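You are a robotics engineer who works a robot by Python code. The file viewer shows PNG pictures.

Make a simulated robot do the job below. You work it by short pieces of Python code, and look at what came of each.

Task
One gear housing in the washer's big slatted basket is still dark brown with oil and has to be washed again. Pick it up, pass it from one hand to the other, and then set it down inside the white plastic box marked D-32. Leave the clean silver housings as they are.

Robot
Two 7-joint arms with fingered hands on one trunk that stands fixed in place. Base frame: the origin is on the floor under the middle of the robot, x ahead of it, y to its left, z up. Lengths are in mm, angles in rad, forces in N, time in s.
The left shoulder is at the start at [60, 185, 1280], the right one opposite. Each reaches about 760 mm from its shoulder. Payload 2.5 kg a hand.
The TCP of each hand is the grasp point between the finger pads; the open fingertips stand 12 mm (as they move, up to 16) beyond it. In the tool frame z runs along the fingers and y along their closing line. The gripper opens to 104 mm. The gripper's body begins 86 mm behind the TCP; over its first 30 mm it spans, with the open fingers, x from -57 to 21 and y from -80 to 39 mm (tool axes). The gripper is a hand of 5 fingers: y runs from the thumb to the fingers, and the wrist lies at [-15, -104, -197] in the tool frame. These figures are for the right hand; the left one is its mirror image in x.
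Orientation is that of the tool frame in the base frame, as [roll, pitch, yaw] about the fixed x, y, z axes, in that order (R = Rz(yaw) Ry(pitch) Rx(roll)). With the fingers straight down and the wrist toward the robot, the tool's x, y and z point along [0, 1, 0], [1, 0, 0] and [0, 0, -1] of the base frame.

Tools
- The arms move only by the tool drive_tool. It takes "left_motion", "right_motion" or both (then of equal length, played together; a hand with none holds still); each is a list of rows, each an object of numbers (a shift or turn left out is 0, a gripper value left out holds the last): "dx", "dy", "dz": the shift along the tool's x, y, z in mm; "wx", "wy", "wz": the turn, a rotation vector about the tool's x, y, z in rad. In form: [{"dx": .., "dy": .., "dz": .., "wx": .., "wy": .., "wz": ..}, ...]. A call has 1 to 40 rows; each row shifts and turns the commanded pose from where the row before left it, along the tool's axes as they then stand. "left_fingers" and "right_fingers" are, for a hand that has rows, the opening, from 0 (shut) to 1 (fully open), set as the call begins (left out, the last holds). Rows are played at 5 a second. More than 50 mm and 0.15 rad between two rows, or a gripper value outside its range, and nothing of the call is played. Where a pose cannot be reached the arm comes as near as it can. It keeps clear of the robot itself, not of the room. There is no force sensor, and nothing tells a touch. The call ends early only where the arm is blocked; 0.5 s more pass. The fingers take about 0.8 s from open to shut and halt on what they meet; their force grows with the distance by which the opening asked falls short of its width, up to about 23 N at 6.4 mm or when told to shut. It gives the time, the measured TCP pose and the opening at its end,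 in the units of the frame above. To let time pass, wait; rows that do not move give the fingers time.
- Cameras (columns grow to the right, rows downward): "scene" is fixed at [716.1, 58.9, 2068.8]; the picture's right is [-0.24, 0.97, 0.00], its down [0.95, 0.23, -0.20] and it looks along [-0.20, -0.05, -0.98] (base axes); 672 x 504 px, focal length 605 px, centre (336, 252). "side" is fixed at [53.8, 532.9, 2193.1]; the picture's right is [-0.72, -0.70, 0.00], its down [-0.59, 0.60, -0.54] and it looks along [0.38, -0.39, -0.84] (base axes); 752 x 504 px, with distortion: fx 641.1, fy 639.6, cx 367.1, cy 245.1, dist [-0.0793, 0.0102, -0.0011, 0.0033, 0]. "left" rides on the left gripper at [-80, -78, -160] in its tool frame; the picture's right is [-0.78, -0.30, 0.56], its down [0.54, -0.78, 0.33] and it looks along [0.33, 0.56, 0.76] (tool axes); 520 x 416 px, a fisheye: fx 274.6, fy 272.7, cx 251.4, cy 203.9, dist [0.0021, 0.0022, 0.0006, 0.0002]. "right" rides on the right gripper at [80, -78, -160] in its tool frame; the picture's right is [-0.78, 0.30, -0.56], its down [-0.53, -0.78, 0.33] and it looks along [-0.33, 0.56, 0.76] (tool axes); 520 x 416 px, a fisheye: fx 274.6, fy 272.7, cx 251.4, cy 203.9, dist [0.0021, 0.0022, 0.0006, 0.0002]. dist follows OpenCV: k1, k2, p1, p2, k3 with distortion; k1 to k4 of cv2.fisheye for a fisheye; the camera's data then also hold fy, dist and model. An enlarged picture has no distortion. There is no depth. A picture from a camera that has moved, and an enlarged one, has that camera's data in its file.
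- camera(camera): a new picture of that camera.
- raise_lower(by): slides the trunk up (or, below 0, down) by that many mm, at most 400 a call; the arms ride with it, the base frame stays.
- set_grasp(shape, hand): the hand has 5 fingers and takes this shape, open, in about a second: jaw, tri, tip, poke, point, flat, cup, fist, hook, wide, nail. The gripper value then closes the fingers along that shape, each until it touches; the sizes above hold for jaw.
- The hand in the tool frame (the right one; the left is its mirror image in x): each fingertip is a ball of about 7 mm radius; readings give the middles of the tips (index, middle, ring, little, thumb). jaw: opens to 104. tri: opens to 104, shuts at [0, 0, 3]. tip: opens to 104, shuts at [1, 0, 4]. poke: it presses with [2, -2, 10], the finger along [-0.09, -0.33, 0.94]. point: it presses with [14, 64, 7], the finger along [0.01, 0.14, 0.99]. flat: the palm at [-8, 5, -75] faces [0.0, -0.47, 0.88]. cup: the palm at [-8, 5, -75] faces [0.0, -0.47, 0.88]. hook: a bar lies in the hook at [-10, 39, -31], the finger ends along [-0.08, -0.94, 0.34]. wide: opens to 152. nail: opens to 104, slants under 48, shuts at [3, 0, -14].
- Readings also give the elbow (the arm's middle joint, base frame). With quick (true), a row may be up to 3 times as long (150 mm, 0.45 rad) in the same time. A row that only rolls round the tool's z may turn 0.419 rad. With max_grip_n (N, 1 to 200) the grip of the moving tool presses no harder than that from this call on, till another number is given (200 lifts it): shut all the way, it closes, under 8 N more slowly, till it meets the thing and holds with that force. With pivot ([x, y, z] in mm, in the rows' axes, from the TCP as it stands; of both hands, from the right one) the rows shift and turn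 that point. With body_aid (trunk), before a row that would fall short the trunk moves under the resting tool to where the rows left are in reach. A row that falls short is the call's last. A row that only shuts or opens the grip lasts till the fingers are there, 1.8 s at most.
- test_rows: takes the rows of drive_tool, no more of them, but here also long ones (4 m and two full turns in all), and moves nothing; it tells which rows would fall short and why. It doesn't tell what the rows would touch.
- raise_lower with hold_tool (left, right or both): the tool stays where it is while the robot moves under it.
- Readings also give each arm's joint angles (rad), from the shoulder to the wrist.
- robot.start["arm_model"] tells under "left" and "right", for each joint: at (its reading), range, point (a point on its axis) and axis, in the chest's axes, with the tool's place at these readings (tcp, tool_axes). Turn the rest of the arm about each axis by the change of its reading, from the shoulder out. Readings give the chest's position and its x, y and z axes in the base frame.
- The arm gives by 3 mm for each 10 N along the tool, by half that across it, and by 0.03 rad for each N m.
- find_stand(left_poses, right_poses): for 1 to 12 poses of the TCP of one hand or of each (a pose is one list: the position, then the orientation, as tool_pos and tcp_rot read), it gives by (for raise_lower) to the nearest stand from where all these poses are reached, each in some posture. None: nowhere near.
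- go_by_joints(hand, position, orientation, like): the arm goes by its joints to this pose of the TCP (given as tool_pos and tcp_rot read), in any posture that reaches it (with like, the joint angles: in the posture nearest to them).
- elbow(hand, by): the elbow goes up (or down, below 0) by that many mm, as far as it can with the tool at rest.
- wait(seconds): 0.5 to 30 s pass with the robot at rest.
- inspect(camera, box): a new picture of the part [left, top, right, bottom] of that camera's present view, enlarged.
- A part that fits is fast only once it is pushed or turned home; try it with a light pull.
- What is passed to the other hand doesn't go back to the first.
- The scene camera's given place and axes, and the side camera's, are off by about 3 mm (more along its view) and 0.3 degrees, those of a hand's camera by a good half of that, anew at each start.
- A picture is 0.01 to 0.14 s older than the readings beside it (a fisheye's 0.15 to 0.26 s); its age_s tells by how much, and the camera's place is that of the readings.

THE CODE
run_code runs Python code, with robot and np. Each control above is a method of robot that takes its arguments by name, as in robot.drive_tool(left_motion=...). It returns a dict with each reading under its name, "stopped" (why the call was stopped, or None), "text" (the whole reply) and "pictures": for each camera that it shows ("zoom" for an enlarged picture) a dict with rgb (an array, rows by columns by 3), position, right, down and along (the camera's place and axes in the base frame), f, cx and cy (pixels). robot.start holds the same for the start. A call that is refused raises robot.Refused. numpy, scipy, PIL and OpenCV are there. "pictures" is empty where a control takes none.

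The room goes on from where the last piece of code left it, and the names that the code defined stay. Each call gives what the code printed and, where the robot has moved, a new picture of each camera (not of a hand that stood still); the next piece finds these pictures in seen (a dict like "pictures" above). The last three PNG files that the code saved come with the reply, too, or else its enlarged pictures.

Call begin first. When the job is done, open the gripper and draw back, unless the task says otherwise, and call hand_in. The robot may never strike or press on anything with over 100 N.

Request:
begin()

```text
The code runs in /workdir/runs/start0.
clock: 0.0
left_tool_pos: [325.5, 341.2, 1271.8]
left_tcp_rot: [-3.141, 0.0, 1.57]
left_width: 103.7
left_shape: jaw
left_fingertips: [[-6.0, 57.9, 3.2], [10.8, 58.9, 4.0], [27.8, 59.8, -0.6], [42.9, 56.9, -18.6], [-0.7, -59.1, 2.0]]
left_joint angles: [-0.01, 1.51, 0.901, 2.086, 1.651, -1.805, 0.482]
left_elbow: [73.4, 455.7, 1279.3]
right_tool_pos: [539.5, -19.9, 1307.5]
right_tcp_rot: [-3.141, -0.001, 1.571]
right_width: 103.6
right_shape: jaw
right_fingertips: [[6.3, 57.6, 2.7], [-10.9, 59.1, 3.9], [-28.4, 59.1, -0.5], [-43.1, 56.7, -19.2], [-0.3, -58.7, 2.3]]
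right_joint angles: [1.962, 0.227, -1.309, 1.18, -1.88, 1.658, -2.234]
right_elbow: [304.0, -228.0, 1388.2]
trunk travel left (down, up): [-675.0, 265.0]
chest position: [-0.3, 0.9, 1279.9]
chest axes: [[1.0, 0.0, 0.0], [0.0, 1.0, 0.0], [0.0, 0.0, 1.0]]
at 0 s; pictures: scene, right, left, side
```

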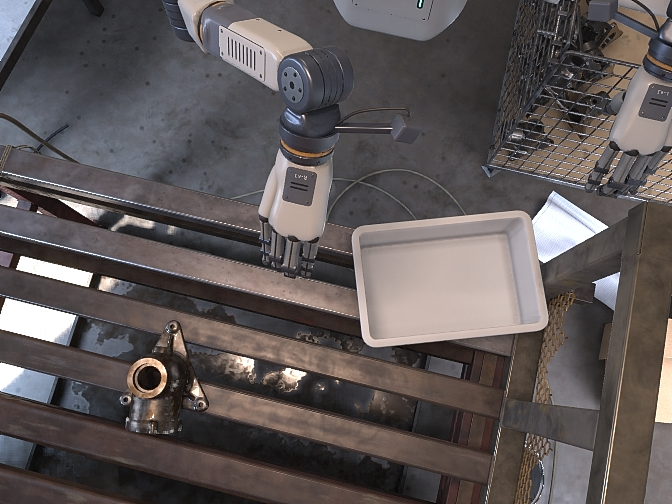

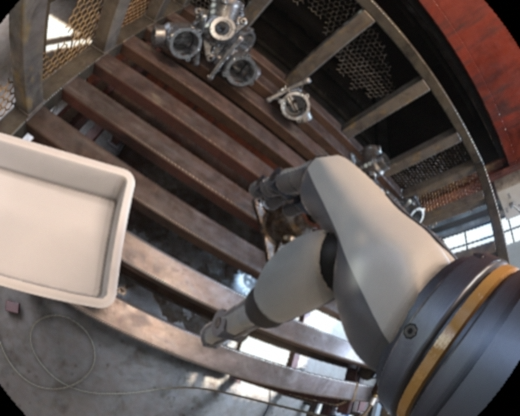

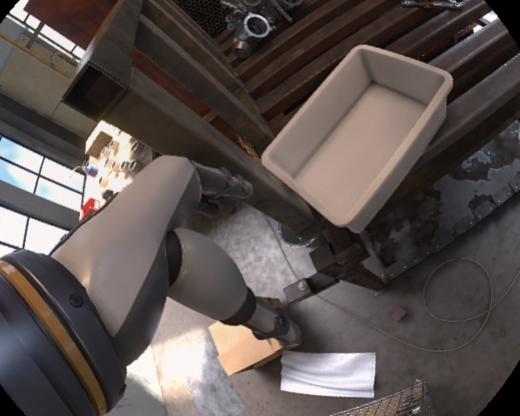

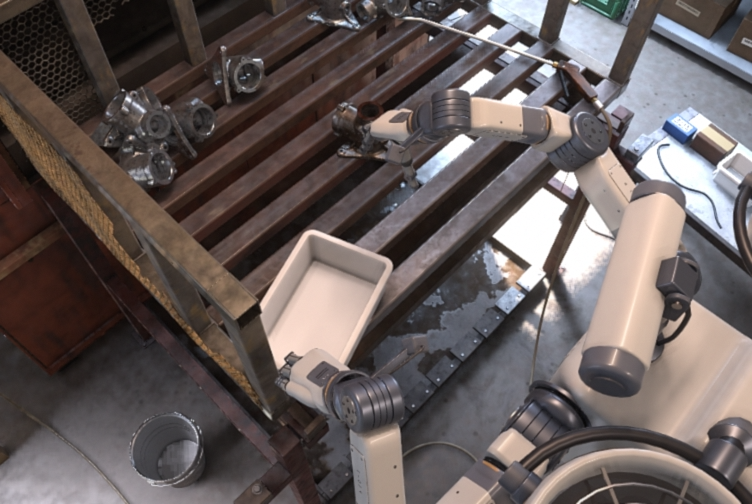

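```python
from PIL import Image
print(robot.start.keys())
print(robot.start['arm_model'])
for k,v in robot.start['pictures'].items():
    print(k,{a:b for a,b in v.items() if a!='rgb'})
r=robot.inspect(camera='scene',box=[90,300,250,450])
Image.fromarray(r['pictures']['zoom']['rgb']).save('a.png')
z1=r['pictures']['zoom']
print({a:b for a,b in z1.items() if a!='rgb'})
r=robot.inspect(camera='side',box=[300,70,440,190])
Image.fromarray(r['pictures']['zoom']['rgb']).save('b.png')
z2=r['pictures']['zoom']
r=robot.inspect(camera='side',box=[230,210,420,400])
Image.fromarray(r['pictures']['zoom']['rgb']).save('c.png')
```

```text
dict_keys(['stopped', 'text', 'clock', 'left_tool_pos', 'left_tcp_rot', 'left_width', 'left_shape', 'left_fingertips', 'left_joint angles', 'left_elbow', 'right_tool_pos', 'right_tcp_rot', 'right_width', 'right_shape', 'right_fingertips', 'right_joint angles', 'right_elbow', 'trunk travel left (down, up)', 'chest position', 'chest axes', 'pictures', 'arm_model'])
{'left': {'at': [-0.01082, 1.51058, 0.90059, 2.08567, 1.65038, -1.80537, 0.48119], 'range': [[-1.15192, 2.96706], [-0.40143, 2.56563], [-2.56563, 2.56563], [0.03491, 2.51327], [-2.86234, 2.86234], [-2.00713, 2.00713], [-3.00197, 3.00197]], 'point': [[60.0, 126.2, 0.0], [60.0, 185.0, 0.0], [59.9, 265.8, -4.9], [72.4, 455.4, -0.8], [124.2, 435.8, 64.5], [221.2, 356.2, 189.0], [254.3, 356.2, 145.1]], 'axis': [[0.0, -1.0, 0.0], [0.9999, 0.0, -0.0109], [0.0007, -0.9982, 0.0602], [0.7769, -0.0374, -0.6285], [-0.5483, 0.4504, -0.7046], [-0.3702, -0.8863, -0.2784], [-0.6019, 0.0005, 0.7986]], 'slides': [False, False, False, False, False, False, False], 'tcp': [325.6, 341.1, -8.2], 'tool_axes': [[0.0007, 1.0, -0.0001], [1.0, -0.0007, 0.0001], [0.0001, -0.0001, -1.0]]}, 'right': {'at': [1.96105, 0.22689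, -1.30865, 1.18019, -1.87902, 1.65824, -2.23455], 'range': [[-1.15192, 2.96706], [-0.40143, 2.56563], [-2.56563, 2.56563], [0.03491, 2.51327], [-2.86234, 2.86234], [-2.00713, 2.00713], [-3.00197, 3.00197]], 'point': [[60.0, -126.2, 0.0], [60.0, -185.0, 0.0], [133.0, -203.2, 30.0], [305.3, -226.9, 106.5], [357.6, -173.0, 147.5], [435.0, -34.3, 225.1], [468.1, -34.3, 181.2]], 'axis': [[0.0, -1.0, 0.0], [0.3805, 0.0, -0.9248], [0.9011, -0.225, 0.3707], [-0.4214, -0.2524, 0.871], [0.4377, 0.7846, 0.4391], [-0.629, 0.6162, -0.474], [0.6018, 0.0, -0.7987]], 'slides': [False, False, False, False, False, False, False], 'tcp': [539.5, -19.3, 27.9], 'tool_axes': [[0.0002, 1.0, 0.0001], [1.0, -0.0002, -0.0001], [-0.0001, 0.0001, -1.0]]}}
scene {'position': array([ 716.1,   58.9, 2068.8]), 'right': array([-0.2356,  0.9719,  0.    ]), 'down': array([ 0.9514,  0.2306, -0.204 ]), 'along': array([-0.1982, -0.048 , -0.979 ]), 'f': 605.2, 'cx': 336.0, 'cy': 252.0, 'age_s': 0.038}
right {'position': array([ 461. ,   62.3, 1467.3]), 'right': array([ 0.2954, -0.7768,  0.5562]), 'down': array([-0.7772, -0.5339, -0.333 ]), 'along': array([ 0.5556, -0.3339, -0.7615]), 'f': 274.6, 'cx': 251.4, 'cy': 203.9, 'fy': 272.7, 'dist': array([0.0021, 0.0022, 0.0006, 0.0002]), 'model': 'fisheye', 'age_s': 0.224}
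left {'position': array([ 249.4,  261.2, 1432.1]), 'right': array([-0.2959, -0.7765, -0.5564]), 'down': array([-0.7769,  0.5346, -0.3328]), 'along': array([ 0.5558,  0.3338, -0.7613]), 'f': 274.6, 'cx': 251.4, 'cy': 203.9, 'fy': 272.7, 'dist': array([0.0021, 0.0022, 0.0006, 0.0002]), 'model': 'fisheye', 'age_s': 0.159}
side {'position': array([  53.8,  532.9, 2193.1]), 'right': array([-0.7174, -0.6966,  0.    ]), 'down': array([-0.5866,  0.6042, -0.5393]), 'along': array([ 0.3757, -0.3869, -0.8421]), 'f': 641.1, 'cx': 367.1, 'cy': 245.1, 'fy': 639.6, 'dist': array([-0.0793,  0.0102, -0.0011,  0.0033,  0.    ]), 'model': 'radial', 'age_s': 0.033}
{'position': array([ 716.1,   58.9, 2068.8]), 'right': array([-0.2356,  0.9719,  0.    ]), 'down': array([ 0.9514,  0.2306, -0.204 ]), 'along': array([-0.1982, -0.048 , -0.979 ]), 'f': 2033.5, 'cx': 893.8, 'cy': -161.3, 'age_s': 0.038}
at 0 s; pictures: a.png, b.png, c.png
```

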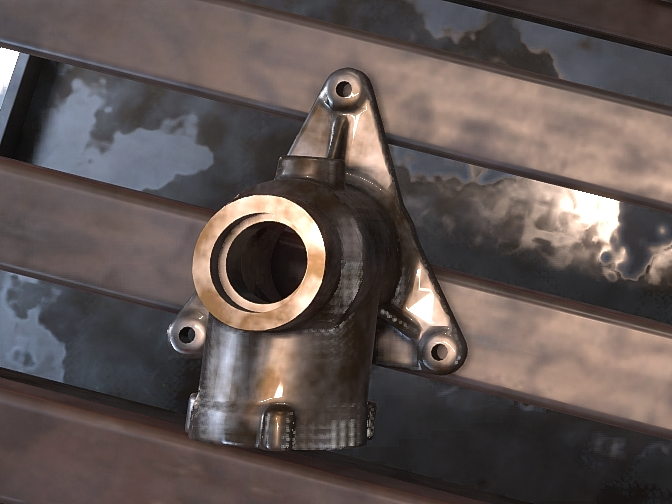

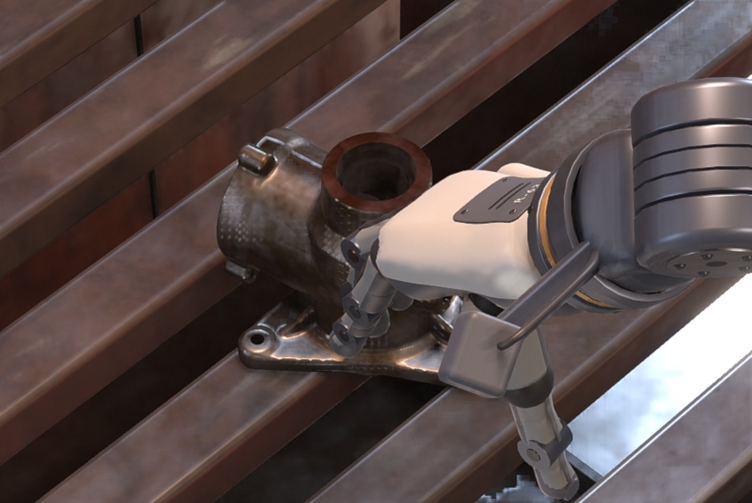

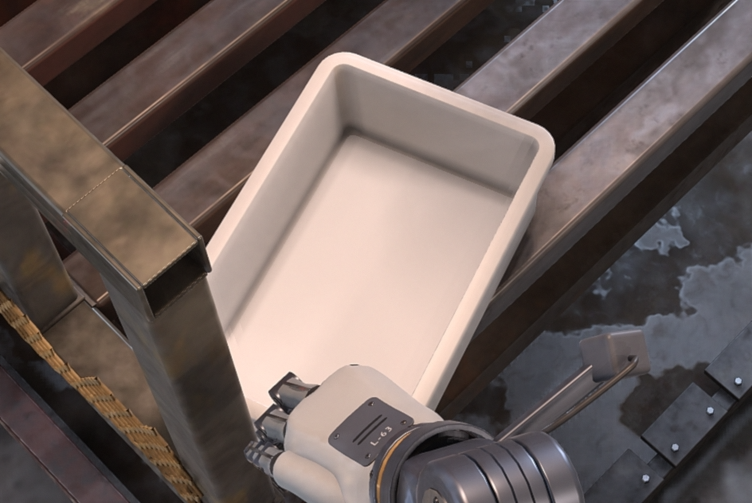

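```python
import cv2
from scipy.spatial.transform import Rotation as Rot
def ray(c,u,v):
    m=c.get('model')
    fx=c['f'];fy=c.get('fy',fx)
    K=np.array([[fx,0,c['cx']],[0,fy,c['cy']],[0,0,1.]])
    p=np.array([[[u,v]]],float)
    if m=='fisheye':
        x,y=cv2.fisheye.undistortPoints(p,K,np.array(c['dist'],float))[0,0]
    elif m=='radial':
        x,y=cv2.undistortPoints(p,K,np.array(c['dist'],float))[0,0]
    else:
        x,y=(u-c['cx'])/fx,(v-c['cy'])/fy
    d=x*np.array(c['right'])+y*np.array(c['down'])+np.array(c['along'])
    return np.array(c['position'],float),d/np.linalg.norm(d)
def tri(*obs):
    A=np.zeros((3,3));b=np.zeros(3);rs=[ray(*o) for o in obs]
    for o,d in rs:
        M=np.eye(3)-np.outer(d,d);A+=M;b+=M@o
    p=np.linalg.solve(A,b)
    return p.round(1),[round(float(np.linalg.norm(np.cross(p-o,d))),1) for o,d in rs]
def onz(c,u,v,z):
    o,d=ray(c,u,v);return (o+d*(z-o[2])/d[2]).round(1)
def proj(c,P):
    P=np.atleast_2d(np.array(P,float))-np.array(c['position'])
    Q=np.stack([P@c['right'],P@c['down'],P@c['along']],1)
    m=c.get('model');fx=c['f'];fy=c.get('fy',fx)
    K=np.array([[fx,0,c['cx']],[0,fy,c['cy']],[0,0,1.]])
    if m=='fisheye':
        return cv2.fisheye.projectPoints(Q[:,None,:].copy(),np.zeros(3),np.zeros(3),K,np.array(c['dist'],float))[0][:,0]
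    D=np.array(c['dist'],float) if m=='radial' else np.zeros(5)
    return cv2.projectPoints(Q,np.zeros(3),np.zeros(3),K,D)[0][:,0]
def zoom(cam,box,name=None):
    r=robot.inspect(camera=cam,box=[int(x) for x in box]);z=r['pictures']['zoom']
    if name: Image.fromarray(z['rgb']).save(name)
    return z
print('top',tri((z1,259,262),(z2,376,171)))
print('hole',tri((z1,440,352),(z2,258,340)))
S0=robot.start['pictures']
for a,b in [((355,229),(390,262)),((366,345),(309,232))]:
    print(tri((S0['scene'],*a),(S0['side'],*b)))
za=zoom('left',[240,30,470,240],'a.png')
zb=zoom('side',[620,90,752,260],'b.png')
zc=zoom('side',[60,0,460,200],'c.png')
```

```text
top (array([ 782.6, -223.3, 1125.7]), [2.4, 2.4])
hole (array([ 810.7, -153.8, 1020.1]), [2.9, 2.9])
(array([ 477.2,   32.6, 1110. ]), [0.4, 0.4])
(array([ 653.3,   91.2, 1095.6]), [2.5, 2.5])
at 0 s; pictures: a.png, b.png, c.png
```

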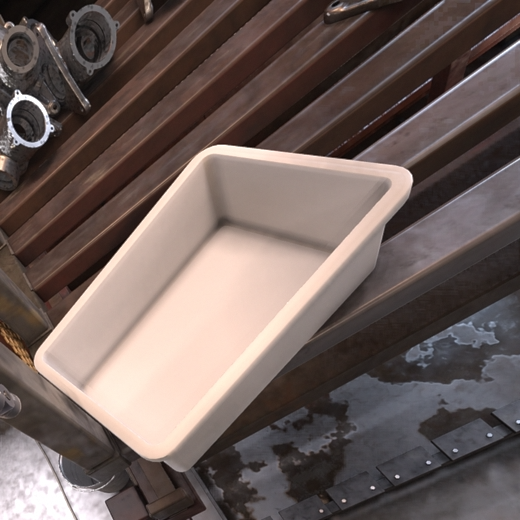

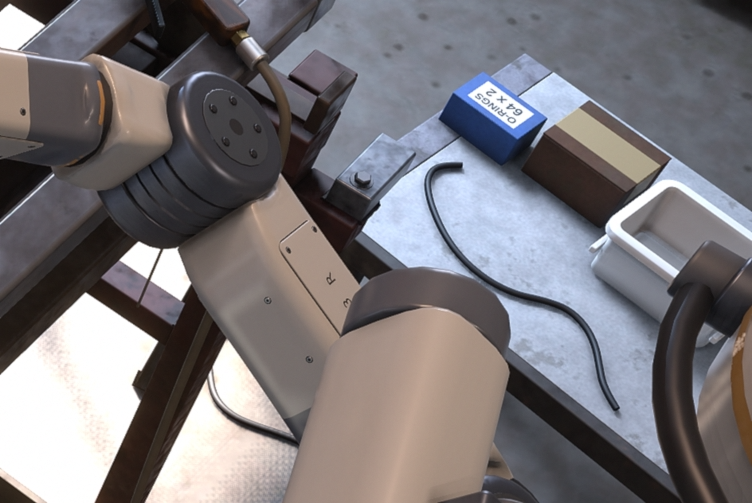

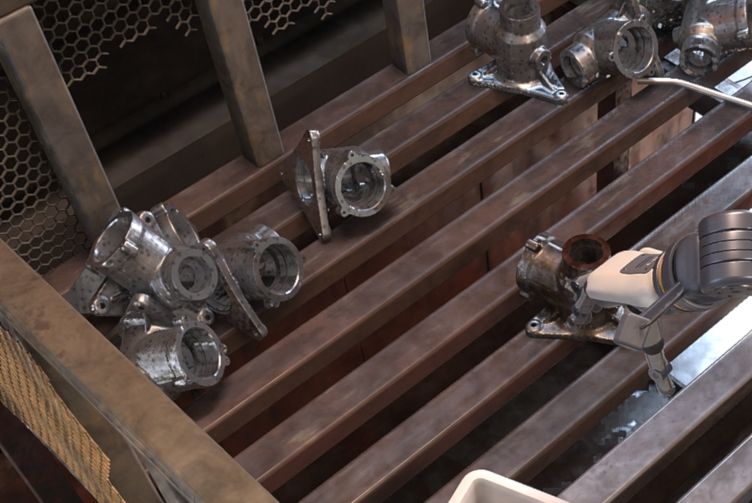

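```python
ST={k:v for k,v in robot.start.items()}
def upd(r):
    for k,v in r.items():
        if k!='pictures': ST[k]=v
    return r
def pose(h):
    return np.array(ST[h+'_tool_pos'],float),Rot.from_euler('xyz',ST[h+'_tcp_rot']).as_matrix()
def mkrows(p0,R0,wps,step=30,astep=0.1,n=None):
    rows=[];p=p0.copy();R=R0.copy()
    for (p1,R1) in wps:
        p1=np.array(p1,float)
        if R1 is None: R1=R.copy()
        rv=Rot.from_matrix(R.T@R1).as_rotvec()
        k=n or max(1,int(np.ceil(max(np.linalg.norm(p1-p)/step,np.linalg.norm(rv)/astep))))
        dp=(p1-p)/k;dR=Rot.from_rotvec(rv/k).as_matrix()
        for i in range(k):
            d=R.T@dp
            rows.append(dict(dx=float(d[0]),dy=float(d[1]),dz=float(d[2]),wx=float(rv[0]/k),wy=float(rv[1]/k),wz=float(rv[2]/k)))
            p=p+dp;R=R@dR
    return rows
def show(h):
    print(h,np.round(ST[h+'_tool_pos'],1),np.round(ST[h+'_tcp_rot'],3),'w',ST[h+'_width'],'q',ST[h+'_joint angles'],'elb',ST[h+'_elbow'],'chest',ST['chest position'],'stopped',ST.get('stopped'))
def test(h,wps,**k):
    rows=mkrows(*pose(h),wps,**k)
    r=robot.test_rows(**{h+'_motion':rows});print(r['text']);return r
def move(h,wps,fingers=None,step=30,astep=0.1,n=None,**kw):
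    rows=mkrows(*pose(h),wps,step=step,astep=astep,n=n)
    for i in range(0,len(rows),40):
        a={h+'_motion':rows[i:i+40]};a.update(kw)
        if fingers is not None: a[h+'_fingers']=fingers
        r=upd(robot.drive_tool(**a))
        if r['stopped']: print(r['text']);break
    show(h);return r
test('right',[((430,-150,1340),None)])
r=move('right',[((430,-150,1340),None)])
print(r['text'])
z2=zoom('side',[300,80,425,180],'b.png')
z1=zoom('scene',[100,315,250,440],'a.png')
```

```text
every row is in reach
right fingertips at the last pose, as now bent (base frame): [[488.0, -143.0, 1337.0], [489.0, -160.0, 1336.0], [489.0, -177.0, 1340.0], [487.0, -192.0, 1359.0], [371.0, -149.0, 1338.0]]
right [ 429.1 -148.3 1340.6] [ 3.141e+00 -1.000e-03  1.571e+00] w 103.8 q [2.121, 0.775, -1.276, 1.754, -1.599, 1.805, -2.176] elb [233.5, -360.7, 1393.9] chest [-0.2, 1.0, 1279.9] stopped None
clock: 1.7
left_tool_pos: [325.7, 341.2, 1271.7]
left_tcp_rot: [-3.141, 0.0, 1.57]
left_width: 103.7
left_shape: jaw
left_fingertips: [[-6.0, 57.9, 3.2], [10.8, 58.9, 4.0], [27.8, 59.8, -0.6], [42.9, 56.9, -18.6], [-0.7, -59.1, 2.0]]
left_joint angles: [-0.01, 1.51, 0.901, 2.086, 1.651, -1.805, 0.482]
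left_elbow: [73.4, 455.7, 1279.3]
right_tool_pos: [429.1, -148.3, 1340.6]
right_tcp_rot: [3.141, -0.001, 1.571]
right_width: 103.8
right_shape: jaw
right_fingertips: [[6.3, 57.6, 2.7], [-10.9, 59.1, 3.9], [-28.4, 59.1, -0.5], [-43.1, 56.7, -19.2], [-0.3, -58.7, 2.3]]
right_joint angles: [2.121, 0.775, -1.276, 1.754, -1.599, 1.805, -2.176]
right_elbow: [233.5, -360.7, 1393.9]
right joints allow a turn about the tool's z of: [1.745, -0.698]
trunk travel left (down, up): [-675.0, 265.0]
chest position: [-0.2, 1.0, 1279.9]
chest axes: [[1.0, 0.0, -0.0002], [0.0, 1.0, -0.0001], [0.0002, 0.0001, 1.0]]
at 2 s; pictures: scene, right, side, b.png, a.png
```

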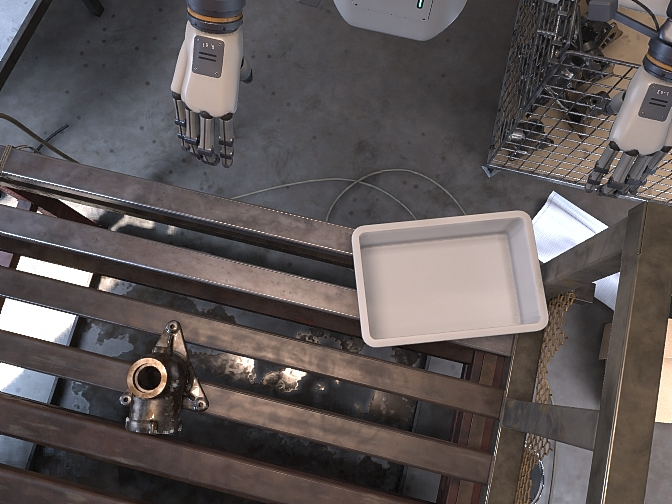

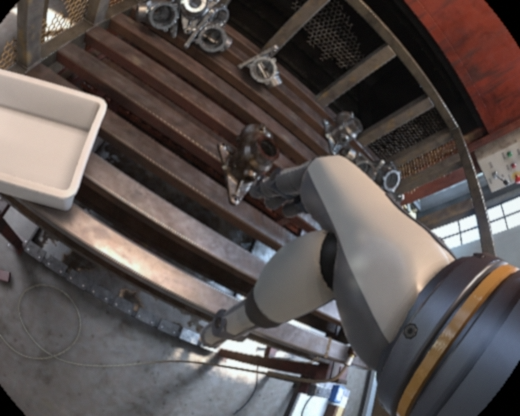

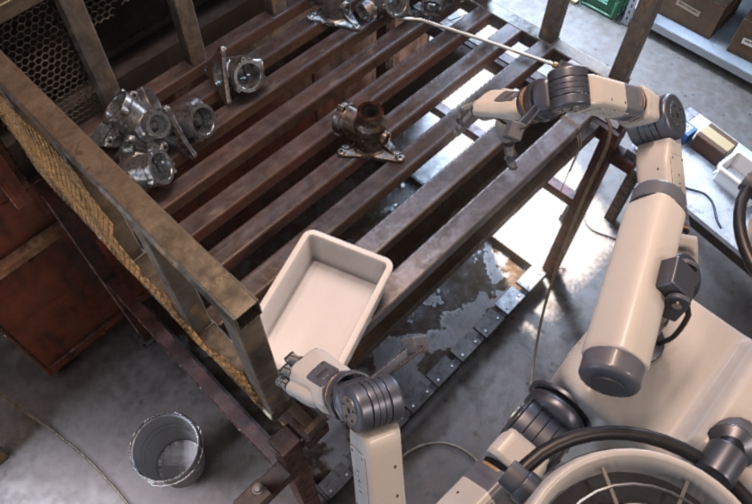

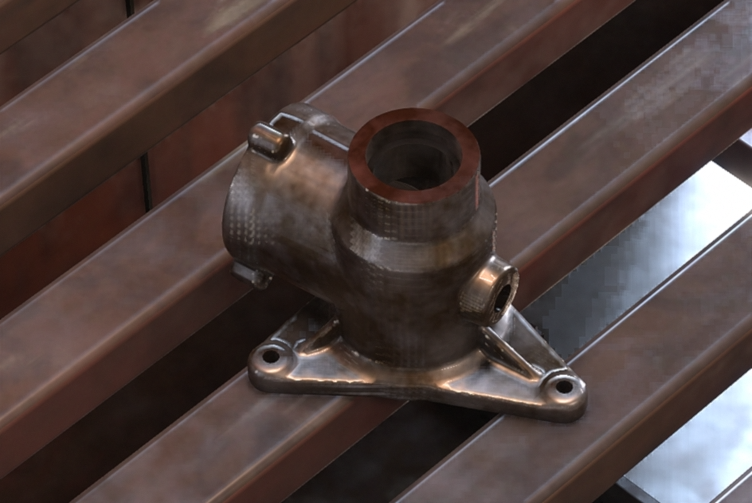

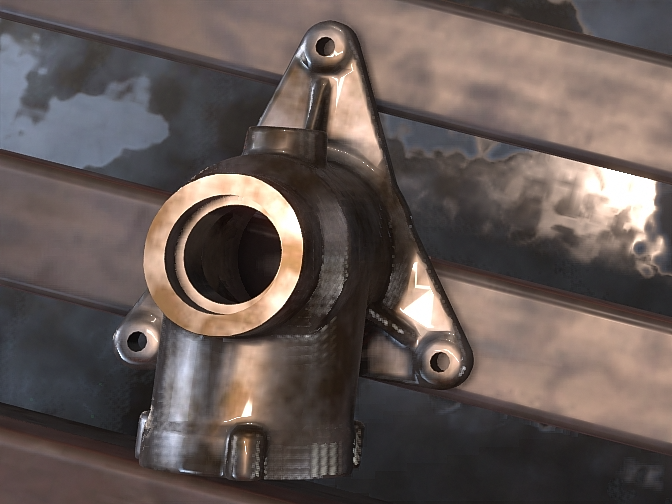

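```python
top=tri((z1,223,255),(z2,414,156));print('top',top)
h1=tri((z1,440,362),(z2,271,356));print('h1',h1)
h0=tri((z1,325,46),(z2,564,387));print('h0',h0)
print('h2',onz(z1,137,340,1020))
print('boss',tri((z1,287,128),(z2,504,294)))
print('lug top',tri((z1,243,462),(z2,259,131)))
for uv in [(144,255),(303,255),(223,174),(223,336)]: print(onz(z1,*uv,1125.5))
for uv in [(152,400),(360,400),(140,465),(352,470)]: print('tube',onz(z1,*uv,1075))
# model overlay
def circ(c,ax,r,n=48):
    ax=np.array(ax,float);ax/=np.linalg.norm(ax);u=np.cross(ax,[0.3,0.5,0.81]);u/=np.linalg.norm(u);v=np.cross(ax,u)
    t=np.linspace(0,2*np.pi,n);return np.array(c)+r*(np.outer(np.cos(t),u)+np.outer(np.sin(t),v))
def overlay(c,curves,name,s=1):
    im=np.ascontiguousarray(c['rgb'].copy())
    if s!=1: im=cv2.resize(im,None,fx=s,fy=s,interpolation=cv2.INTER_CUBIC)
    cols=[(0,255,0),(255,0,0),(0,200,255),(255,255,0),(255,0,255),(255,255,255)]
    for i,cu in enumerate(curves):
        q=(proj(c,cu)+0.5)*s-0.5
        if len(q)==1: cv2.circle(im,tuple(q[0].round().astype(int)),3,cols[i%6],-1)
        else: cv2.polylines(im,[q.round().astype(np.int32)],False,cols[i%6],1)
    Image.fromarray(im).save(name)
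T=np.array(top[0]);ax=T-np.array(h0[0]);ax[2]=0;ax/=np.linalg.norm(ax);print(ax,np.degrees(np.arctan2(ax[1],ax[0])))
Z=np.array([0,0,1.])
cur=[circ(T,Z,26),circ(T-22*Z,Z,26),circ(T-34*Z,Z,33),circ(T-100*Z,Z,33),circ(T-52*Z+72*ax,ax,35),circ(T-52*Z-42*ax,ax,13)]
overlay(z1,cur,'a.png');overlay(z2,cur,'b.png')
```

```text
top (array([ 783.1, -223.9, 1124. ]), [2.5, 2.5])
h1 (array([ 810.8, -153.7, 1021.4]), [2.7, 2.7])
h0 (array([ 696.5, -238.3, 1020.5]), [2.5, 2.5])
h2 [ 833.6 -277.2 1020. ]
boss (array([ 732.5, -232.3, 1062.7]), [3.0, 3.0])
lug top (array([ 856.5, -197.2, 1108.5]), [1.2, 1.2])
[ 791.3 -250.4 1125.5]
[ 777.2 -191.9 1125.5]
[ 755.4 -230.3 1125.5]
[ 812.8 -212.5 1125.5]
tube [ 848.  -246.9 1075. ]
tube [ 828.7 -167.2 1075. ]
tube [ 872.7 -244.  1075. ]
tube [ 854.9 -162.7 1075. ]
[0.98645543 0.16402954 0.        ] 9.440863115578411
at 2 s; pictures: a.png, b.png
```

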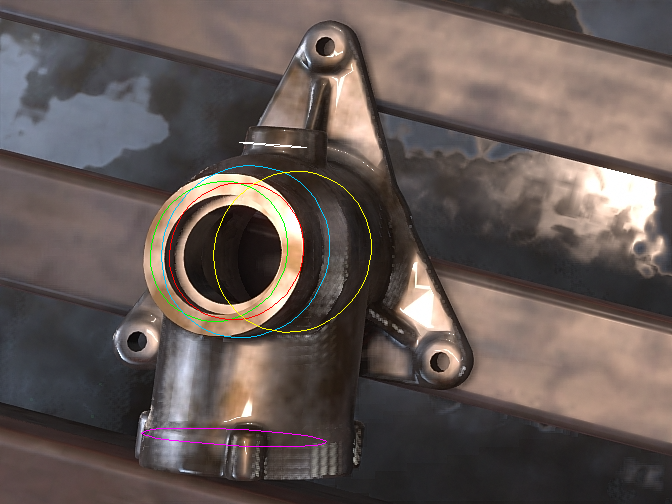

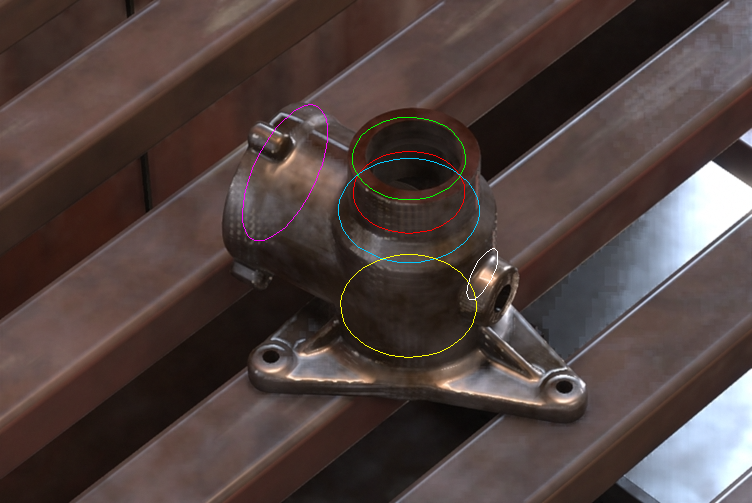

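```python
cur=[circ(T,Z,30),circ(T-23*Z,Z,30),circ(T-34*Z,Z,38),circ(T-100*Z,Z,37),circ(T-60*Z+86*ax,ax,40),circ(T-60*Z-51*ax,ax,15)]
overlay(z1,cur,'a.png');overlay(z2,cur,'b.png')
zb1=zoom('scene',[340,195,560,360],'c.png')
```

```text
at 2 s; pictures: a.png, b.png, c.png
```

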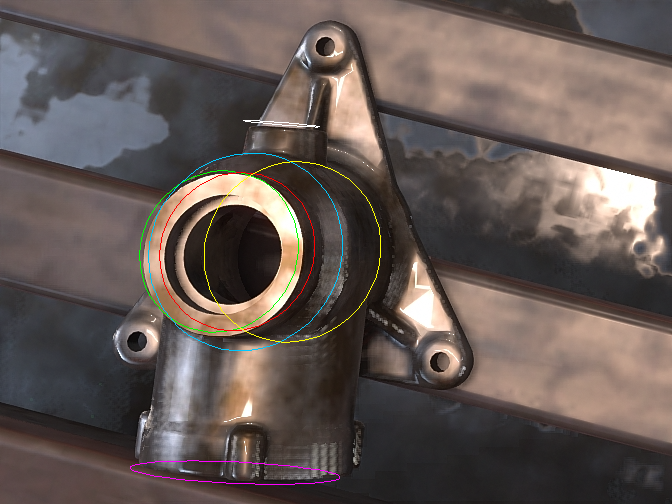

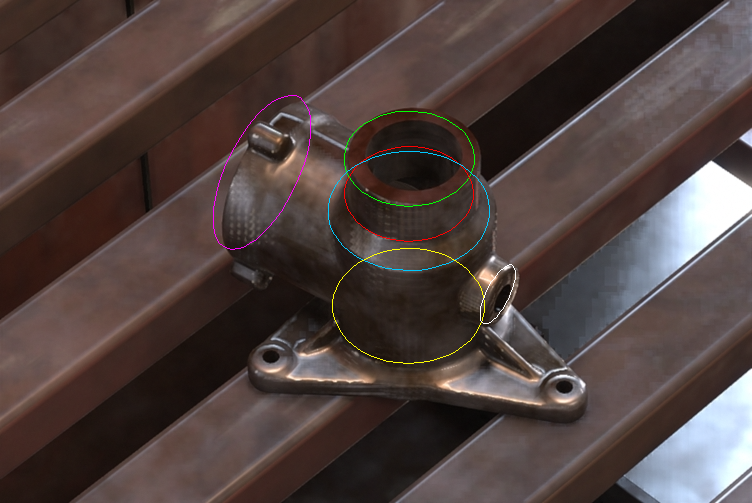

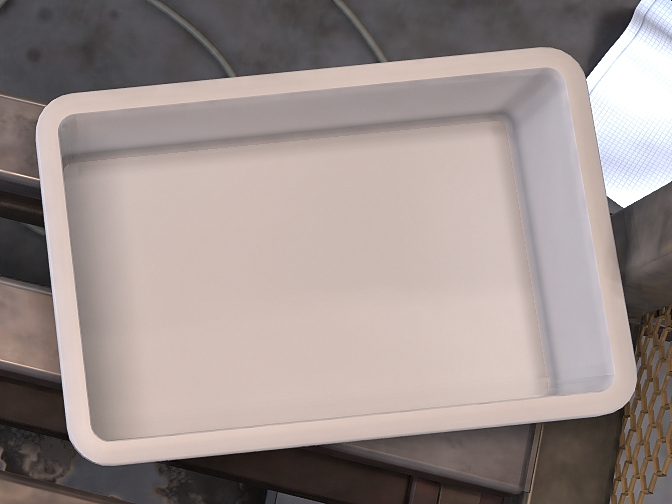

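```python
zb2=zoom('side',[230,220,420,380],'a.png')
zb3=zoom('right',[0,50,150,220],'b.png')
zb4=zoom('left',[250,30,470,240],'c.png')
```

```text
at 2 s; pictures: a.png, b.png, c.png
```

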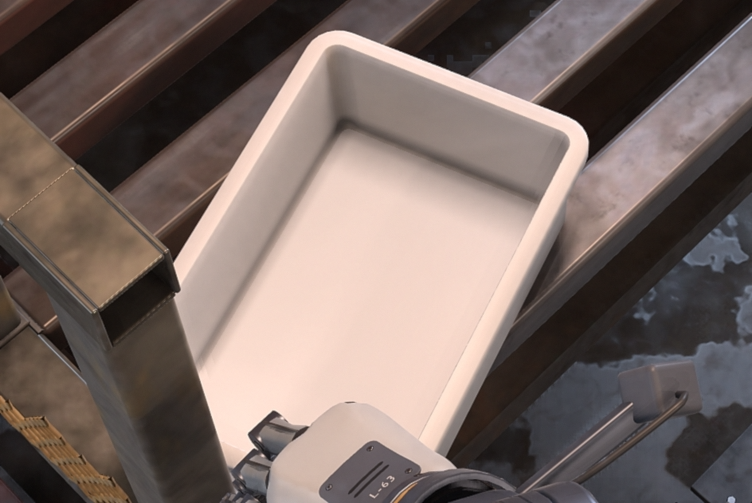

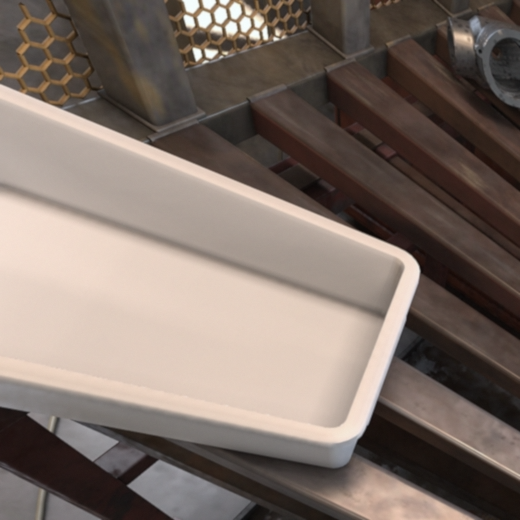

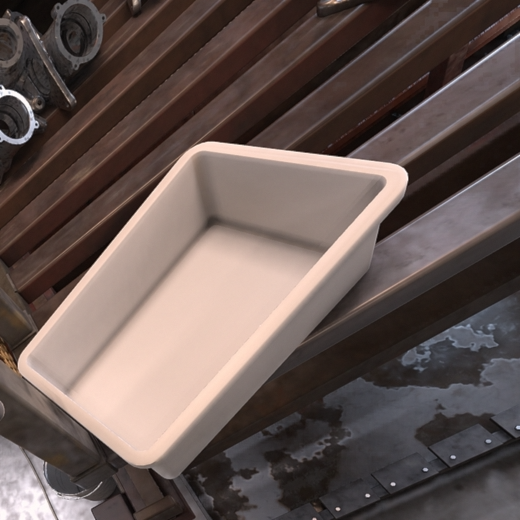

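```python
print('inner near-right',tri((zb1,63,119),(zb2,569,136),(zb4,385,180)))
print('inner far-right',tri((zb1,96,436),(zb2,330,45),(zb4,195,153)))
print('inner far-left',tri((zb1,611,386),(zb4,29,362)))
print('inner near-left',tri((zb1,558,72),(zb4,141,451)))
print('floor far-right',tri((zb2,343,125),(zb4,213,222)))
print('floor near-left/ far-left',onz(zb1,507,120,1012),onz(zb1,550,392,1012),tri((zb1,550,392),(zb4,70,392)))
sc=seen['scene'];sd=seen['side']
for uv in [(10,148),(350,228),(10,175),(340,253),(10,207),(350,288),(10,237),(350,318),(10,268),(480,378),(10,298),(480,410)]:
    print(uv,onz(sc,*uv,1008))
print('post top',tri((sc,648,203),(sd,258,303)),tri((sc,629,210),(sd,236,318)))
```

```text
inner near-right (array([ 481.3,   41.6, 1104.8]), [2.3, 3.7, 1.9])
inner far-right (array([ 641.9,   97.6, 1102.4]), [1.2, 2.5, 1.6])
inner far-left (array([ 552.7,  351.9, 1097.2]), [3.5, 3.5])
inner near-left (array([ 393.3,  295.8, 1103.4]), [1.5, 1.5])
floor far-right (array([ 639.7,   96.5, 1005.2]), [1.1, 1.1])
floor near-left/ far-left [ 398.7  295.9 1012. ] [ 549.9  348.4 1012. ] (array([ 549.6,  344.4, 1011. ]), [4.1, 4.1])
(10, 148) [ 452.3 -627.9 1008. ]
(350, 228) [ 452.4   21.  1008. ]
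(10, 175) [ 502.  -609.9 1008. ]
(340, 253) [ 501.4   14.3 1008. ]
(10, 207) [ 559.8 -589.  1008. ]
(350, 288) [ 558.7   46.3 1008. ]
(10, 237) [ 612.8 -569.8 1008. ]
(350, 318) [ 610.3   58.5 1008. ]
(10, 268) [ 666.4 -550.4 1008. ]
(480, 378) [ 657.8  299.1 1008. ]
(10, 298) [ 717.2 -532.  1008. ]
(480, 410) [ 710.1  309.1 1008. ]
post top (array([ 444.7,  350.3, 1415.6]), [4.0, 4.0]) (array([ 454.2,  363.4, 1379.6]), [16.2, 16.2])
at 2 s; pictures: none, as the robot has not moved
```

```python
from scipy.optimize import least_squares
AM=robot.start['arm_model']
def fk(h,q,cz=1280.):
    m=AM[h];R=np.eye(3);t=np.zeros(3);pts=[]
    for i in range(7):
        p=np.array(m['point'][i]);a=np.array(m['axis'][i]);a=a/np.linalg.norm(a)
        pts.append(R@p+t)
        Ri=Rot.from_rotvec(a*(q[i]-m['at'][i])).as_matrix()
        t=R@(p-Ri@p)+t;R=R@Ri
    off=np.array([0,1,cz])
    return R@np.array(m['tcp'])+t+off,R@np.array(m['tool_axes']).T,np.array(pts)+off
print(fk('right',ST['right_joint angles'])[:2],ST['right_tool_pos'])
def ik(h,p,R,q0,cz=1280.,w=0.5):
    rg=np.array(AM[h]['range']);q0=np.clip(q0,rg[:,0]+0.03,rg[:,1]-0.03)
    def f(q):
        P,Q,_=fk(h,q,cz)
        return np.r_[P-p,200*Rot.from_matrix(R.T@Q).as_rotvec(),w*(q-q0)]
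    s=least_squares(f,q0,bounds=(rg[:,0]+0.02,rg[:,1]-0.02))
    return s.x,np.linalg.norm(s.fun[:6])
def Rside(yaw,p):
    yaw,p=np.radians([yaw,p])
    z=np.array([np.cos(yaw)*np.cos(p),np.sin(yaw)*np.cos(p),-np.sin(p)]);y=np.array([np.sin(yaw),-np.cos(yaw),0])
    return np.stack([np.cross(y,z),y,z],1)
def Rdown(yaw,tilt=0):
    yaw,t=np.radians([yaw,tilt]);f=np.array([np.cos(yaw),np.sin(yaw),0])
    z=-Z*np.cos(t)+f*np.sin(t);y=f*np.cos(t)+Z*np.sin(t)
    return np.stack([np.cross(y,z),y,z],1)
def eul(R): return [float(x) for x in Rot.from_matrix(R).as_euler('xyz')]
np.set_printoptions(suppress=True,precision=2,linewidth=150)
Pg=np.array([791,-222.6,1070]);Rg=Rside(11,20)
print(robot.find_stand(right_poses=[list(map(float,Pg))+eul(Rg)])['text'])
rng=np.random.default_rng(0)
for i in range(8):
    rg=np.array(AM['right']['range']);q0=np.array(ST['right_joint angles']) if i==0 else rng.uniform(rg[:,0],rg[:,1])*0.6
    q,e=ik('right',Pg,Rg,q0,1125,0.1);print(q,round(e,2),fk('right',q,1125)[2][[3,5]].round(0).tolist())
zp1=zoom('scene',[520,170,672,330],'a.png')
zp2=zoom('side',[190,260,330,450],'b.png')
```

```text
(array([ 429.44836803, -147.45489725, 1340.47886525]), array([[-2.43506107e-04,  9.99997552e-01,  2.21065047e-03],
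       [ 9.99999734e-01,  2.41898302e-04,  7.22988043e-04],
       [ 7.22471491e-04,  2.21084591e-03, -9.99997305e-01]])) [429.1, -148.3, 1340.6]
by: None
[ 1.58  0.18 -1.63  0.47 -2.71  0.81 -0.47] 0.0 [[329.0, -211.0, 1127.0], [584.0, -156.0, 1123.0]]
[ 1.37  0.06 -0.5   0.47  2.71  0.81 -0.82] 0.0 [[328.0, -190.0, 1088.0], [584.0, -156.0, 1123.0]]
[ 1.54  0.17 -1.46  0.47 -2.84  0.82 -0.52] 0.0 [[329.0, -211.0, 1120.0], [584.0, -156.0, 1123.0]]
[ 1.39 -0.2   0.69  0.47 -1.42 -0.59  2.07] 0.0 [[326.0, -143.0, 1093.0], [584.0, -156.0, 1123.0]]
[ 1.34 -0.09  0.15  0.47 -0.96 -0.71  2.15] 0.0 [[327.0, -163.0, 1083.0], [584.0, -156.0, 1123.0]]
[ 1.38 -0.19  0.64  0.47 -1.38 -0.6   2.08] 0.0 [[326.0, -144.0, 1091.0], [584.0, -156.0, 1123.0]]
[ 1.38 -0.18  0.58  0.47 -1.33 -0.61  2.08] 0.0 [[326.0, -146.0, 1090.0], [584.0, -156.0, 1123.0]]
[ 1.54  0.17 -1.46  0.47 -2.84  0.82 -0.52] 0.0 [[329.0, -211.0, 1120.0], [584.0, -156.0, 1123.0]]
at 2 s; pictures: scene, side, a.png, b.png
```

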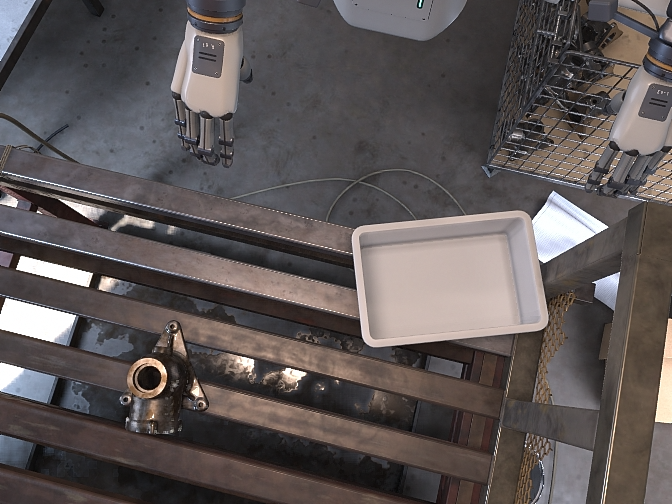

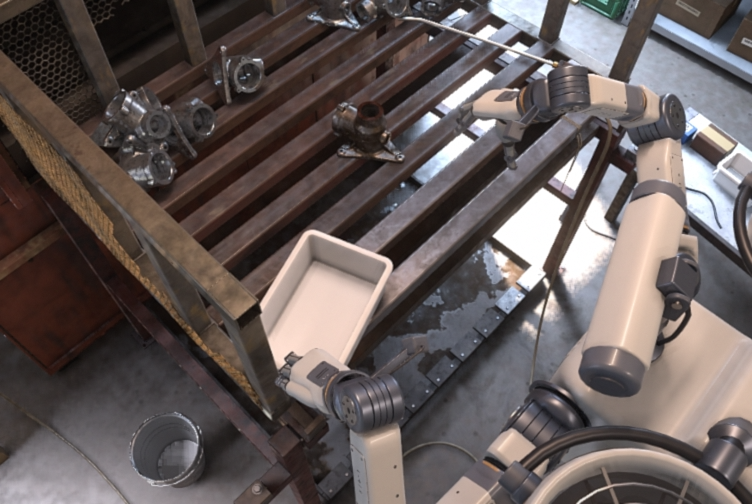

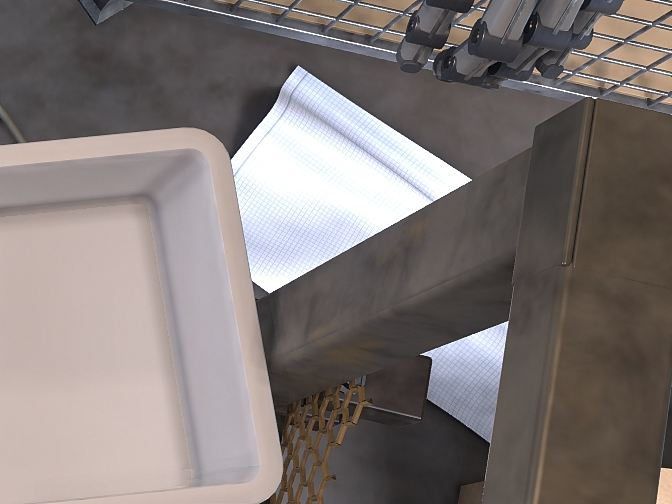

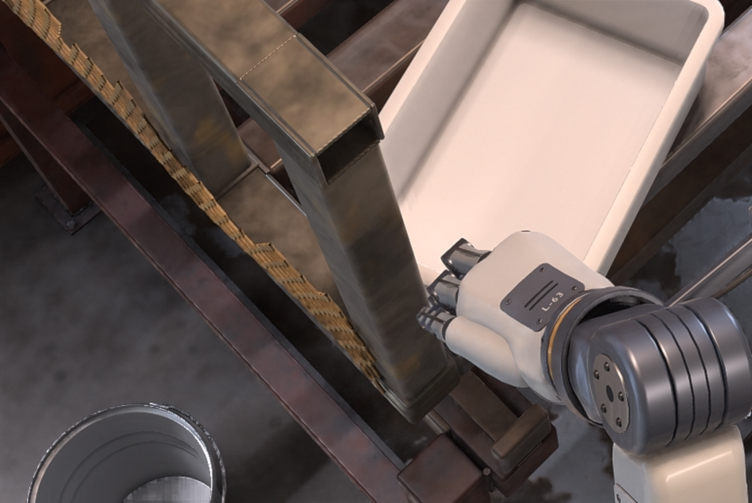

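```python
print('rail top corner',tri((zp1,592,98),(zp2,376,104)),'lower',tri((zp1,536,128),(zp2,383,138)))
for a in [10,0,-10,-20,-40]:
    out=[]
    for yaw,p in [(11,10),(11,20),(11,30),(20,20),(25,10)]:
        P=np.array([783,-224,1070])+a*ax
        out.append(robot.find_stand(right_poses=[list(map(float,P))+eul(Rside(yaw,p))])['by'])
    print(a,out)
```

```text
rail top corner (array([ 445. ,  347. , 1420.1]), [3.4, 3.4]) lower (array([ 445.7,  347.2, 1380.1]), [2.2, 2.2])
10 [None, None, None, None, None]
0 [None, None, None, None, -200.0]
-10 [-200.0, None, None, -100.0, -200.0]
-20 [-200.0, -100.0, None, -100.0, -200.0]
-40 [-200.0, -100.0, -100.0, -100.0, -200.0]
at 2 s; pictures: scene, side
```

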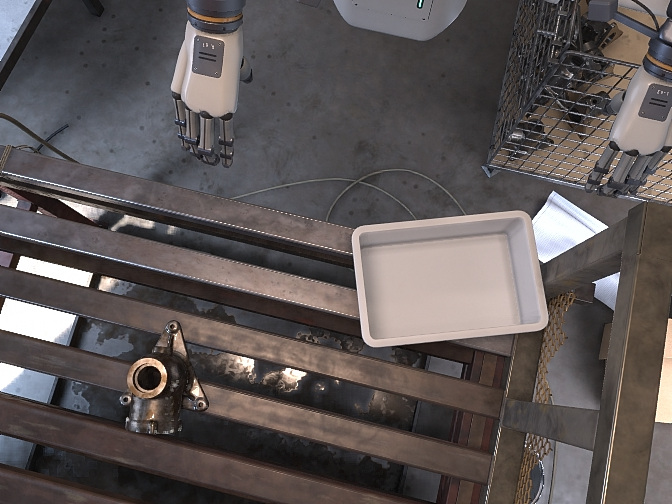

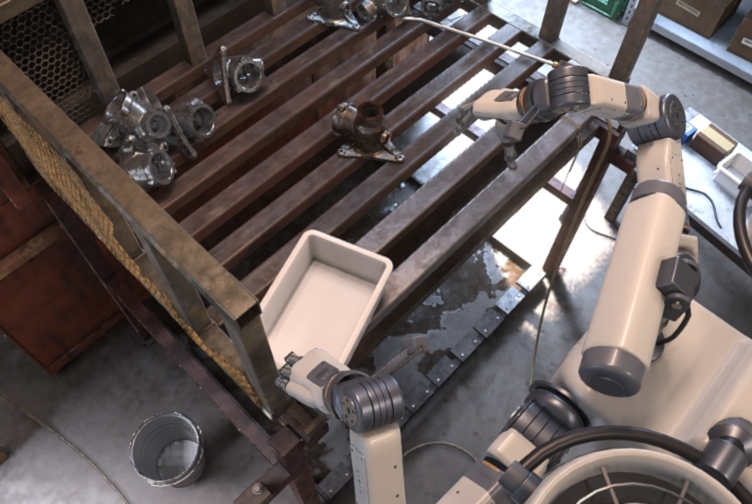

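```python
for q4 in [0.035,0.2,0.47,0.8]:
    q=np.array([1.58,0.18,-1.63,q4,-2.71,0.81,-0.47]);pts=fk('right',q)[2];print(q4,np.linalg.norm(pts[5]-pts[1]))
qL=np.array(ST['left_joint angles'])
for cz in [1200,1280,1330]:
  for nm,P,R in [('hand',(560,-90,1162),Rdown(-7)),('hand',(520,-80,1162),Rdown(-25)),('handup',(520,-80,1262),Rdown(-25)),('over',(530,170,1240),Rdown(-7)),('place',(530,170,1114),Rdown(-7)),('place',(530,170,1114),Rdown(-25))]:
    q,e=ik('left',np.array(P),R,qL,cz,0.1);print(cz,nm,q,round(e,2),fk('left',q,cz)[2][[3,5]].round(0).tolist())
for q0 in [[1.58,0.18,-1.63,0.47,-2.71,0.81,-0.47],[1.34,-0.09,0.15,0.47,-0.96,-0.71,2.15]]:
  for cz in [1200,1280]:
    for yaw in [65,83]:
        q,e=ik('right',np.array([540,-80,1120]),Rside(yaw,20),np.array(q0),cz,0.1);print(cz,yaw,q,round(e,2),fk('right',q,cz)[2][[3,5]].round(0).tolist())
```

```text
0.035 530.5283310890883
0.2 531.2619775180128
0.47 524.6780123015566
0.8 503.6958918965264
1200 hand [-1.13  2.55  1.43  1.78  1.3  -0.9   1.22] 119.24 [[274.0, 321.0, 1297.0], [394.0, 91.0, 1312.0]]
1200 hand [-1.13  2.55  1.46  1.79  1.43 -0.89  0.91] 86.26 [[273.0, 321.0, 1298.0], [387.0, 87.0, 1320.0]]
1200 handup [-1.02  2.55  1.57  1.69  1.59 -0.98  0.8 ] 100.45 [[259.0, 321.0, 1324.0], [375.0, 99.0, 1395.0]]
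1200 over [-0.73  2.5   1.13  1.35  1.87 -1.25  0.53] 0.0 [[218.0, 333.0, 1363.0], [428.0, 198.0, 1437.0]]
1200 place [-0.88  2.37  1.02  1.67  1.6  -0.99  0.77] 0.0 [[226.0, 362.0, 1322.0], [428.0, 198.0, 1311.0]]
1200 place [-0.94  2.32  1.07  1.59  1.82 -0.93  0.28] 0.0 [[225.0, 372.0, 1308.0], [442.0, 228.0, 1311.0]]
1280 hand [-1.13  2.55  1.23  1.84  1.19 -0.77  1.35] 121.79 [[275.0, 322.0, 1373.0], [396.0, 94.0, 1337.0]]
1280 hand [-1.13  2.55  1.25  1.87  1.29 -0.72  1.05] 87.77 [[275.0, 322.0, 1374.0], [388.0, 90.0, 1339.0]]
1280 handup [-1.13  2.55  1.51  1.78  1.45 -0.92  0.89] 87.91 [[273.0, 321.0, 1379.0], [386.0, 89.0, 1415.0]]
1280 over [-0.81  2.41  1.05  1.59  1.72 -1.08  0.68] 0.0 [[221.0, 354.0, 1418.0], [428.0, 198.0, 1437.0]]
1280 place [-1.05  2.34  0.98  1.75  1.37 -0.86  0.94] 0.0 [[239.0, 368.0, 1370.0], [428.0, 198.0, 1311.0]]
1280 place [-1.08  2.3   1.    1.67  1.64 -0.74  0.38] 0.0 [[234.0, 377.0, 1361.0], [442.0, 228.0, 1311.0]]
1330 hand [-1.13  2.55  1.11  1.87  1.09 -0.68  1.45] 129.94 [[275.0, 323.0, 1421.0], [395.0, 101.0, 1354.0]]
1330 hand [-1.13  2.55  1.12  1.91  1.17 -0.61  1.17] 95.93 [[275.0, 323.0, 1421.0], [387.0, 97.0, 1352.0]]
1330 handup [-1.13  2.55  1.38  1.82  1.39 -0.83  0.96] 85.24 [[274.0, 321.0, 1426.0], [388.0, 87.0, 1427.0]]
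1330 over [-0.89  2.37  1.01  1.68  1.59 -0.98  0.78] 0.0 [[226.0, 362.0, 1451.0], [428.0, 198.0, 1437.0]]
1330 place [-1.13  2.37  0.9   1.76  1.22 -0.76  1.07] 0.0 [[250.0, 363.0, 1406.0], [428.0, 198.0, 1311.0]]
1330 place [-1.13  2.33  0.88  1.68  1.55 -0.58  0.47] 0.0 [[244.0, 371.0, 1402.0], [442.0, 228.0, 1311.0]]
1200 65 [ 1.55  1.08 -1.65  2.06 -2.79  0.55 -0.52] 0.0 [[204.0, -413.0, 1196.0], [365.0, -208.0, 1173.0]]
1200 83 [ 1.2   1.05 -1.19  1.8  -1.56  0.38 -1.97] 0.0 [[203.0, -409.0, 1152.0], [413.0, -256.0, 1173.0]]
1280 65 [ 0.71  0.94 -0.92  1.98 -2.84  0.54 -0.94] 0.0 [[181.0, -393.0, 1157.0], [365.0, -208.0, 1173.0]]
1280 83 [ 1.42  1.03 -1.76  1.72 -2.84 -0.05 -0.66] 0.0 [[214.0, -405.0, 1252.0], [413.0, -256.0, 1173.0]]
1200 65 [ 0.52  0.51 -0.25  2.06  0.65 -1.05  1.49] 0.0 [[196.0, -312.0, 1004.0], [365.0, -208.0, 1173.0]]
1200 83 [ 0.63  0.04  0.23  1.8   0.88 -1.48  0.72] 0.0 [[234.0, -199.0, 993.0], [413.0, -256.0, 1173.0]]
1280 65 [ 0.6   0.88 -0.77  1.98  0.38 -0.57  2.03] 0.0 [[175.0, -383.0, 1137.0], [365.0, -208.0, 1173.0]]
1280 83 [ 0.45  0.01  0.25  1.72  0.93 -1.34  0.51] 0.0 [[195.0, -192.0, 1046.0], [413.0, -256.0, 1173.0]]
at 2 s; pictures: none, as the robot has not moved
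```

```python
qLn=np.array([2.0,0.6,-1.3,1.3,1.6,-1.3,0.8])
for cz in [1125,1200,1280]:
  for nm,P,R in [('park',(380,150,cz+130),Rdown(-20)),('hand',(560,-90,1162),Rdown(-7)),('hand',(520,-80,1162),Rdown(-25)),('handup',(520,-80,1262),Rdown(-25)),('over',(530,170,1240),Rdown(-7)),('place',(530,170,1114),Rdown(-7)),('place',(530,170,1114),Rdown(-25))]:
    q,e=ik('left',np.array(P),R,qLn,cz,0.1);print(cz,nm,q,round(e,2),fk('left',q,cz)[2][[3,5]].round(0).tolist())
```

```text
1125 park [ 2.29  0.79 -1.22  1.6   1.81 -1.83  0.61] 0.0 [[209.0, 364.0, 1265.0], [287.0, 200.0, 1452.0]]
1125 hand [ 2.08 -0.26 -1.49  0.48  1.46 -1.46  0.63] 0.0 [[282.0, 97.0, 1251.0], [458.0, -62.0, 1359.0]]
1125 hand [ 2.06  0.03 -1.42  0.98  1.55 -1.42  0.57] 0.0 [[298.0, 175.0, 1254.0], [432.0, -22.0, 1359.0]]
1125 handup [ 2.27 -0.33 -1.07  0.15  1.35 -1.59  0.14] 6.77 [[246.0, 82.0, 1292.0], [424.0, -18.0, 1454.0]]
1125 over [ 2.2   0.52 -1.41  1.01  1.54 -1.66  0.4 ] 0.0 [[256.0, 302.0, 1271.0], [428.0, 198.0, 1437.0]]
1125 place [ 1.97  0.77 -1.47  1.51  1.45 -1.45  0.64] 0.0 [[251.0, 359.0, 1208.0], [428.0, 198.0, 1311.0]]
1125 place [ 1.9   0.79 -1.38  1.43  1.6  -1.39  0.25] 0.0 [[252.0, 364.0, 1195.0], [442.0, 228.0, 1311.0]]
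1200 park [ 2.29  0.79 -1.22  1.6   1.81 -1.83  0.61] 0.0 [[209.0, 364.0, 1340.0], [287.0, 200.0, 1527.0]]
1200 hand [ 1.95 -0.09 -1.57  0.89  1.39 -1.37  0.89] 0.0 [[308.0, 142.0, 1299.0], [458.0, -62.0, 1359.0]]
1200 hand [ 1.93  0.13 -1.5   1.24  1.45 -1.3   0.73] 0.0 [[312.0, 201.0, 1296.0], [432.0, -22.0, 1359.0]]
1200 handup [ 2.1  -0.02 -1.4   0.86  1.58 -1.46  0.5 ] 0.0 [[291.0, 162.0, 1340.0], [432.0, -22.0, 1459.0]]
1200 over [ 2.06  0.69 -1.44  1.35  1.51 -1.54  0.56] 0.0 [[254.0, 341.0, 1307.0], [428.0, 198.0, 1437.0]]
1200 place [ 1.83  0.85 -1.53  1.67  1.34 -1.3   0.74] 0.0 [[247.0, 375.0, 1251.0], [428.0, 198.0, 1311.0]]
1200 place [ 1.77  0.88 -1.46  1.59  1.52 -1.22  0.31] 0.0 [[243.0, 381.0, 1240.0], [442.0, 228.0, 1311.0]]
1280 park [ 2.29  0.79 -1.22  1.6   1.81 -1.83  0.61] 0.0 [[209.0, 364.0, 1420.0], [287.0, 200.0, 1607.0]]
1280 hand [ 1.81 -0.02 -1.64  1.07  1.26 -1.27  1.05] 0.0 [[322.0, 159.0, 1342.0], [458.0, -62.0, 1359.0]]
1280 hand [ 1.79  0.18 -1.58  1.39  1.3  -1.19  0.86] 0.0 [[323.0, 214.0, 1338.0], [432.0, -22.0, 1359.0]]
1280 handup [ 1.96  0.11 -1.48  1.18  1.48 -1.33  0.69] 0.0 [[309.0, 196.0, 1385.0], [432.0, -22.0, 1459.0]]
1280 over [ 1.92  0.8  -1.49  1.59  1.42 -1.39  0.68] 0.0 [[249.0, 366.0, 1350.0], [428.0, 198.0, 1437.0]]
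1280 place [ 1.68  0.89 -1.6   1.75  1.18 -1.15  0.84] 0.0 [[245.0, 383.0, 1299.0], [428.0, 198.0, 1311.0]]
1280 place [ 1.64  0.92 -1.55  1.67  1.4  -1.03  0.37] 0.0 [[238.0, 389.0, 1292.0], [442.0, 228.0, 1311.0]]
at 2 s; pictures: none, as the robot has not moved
```

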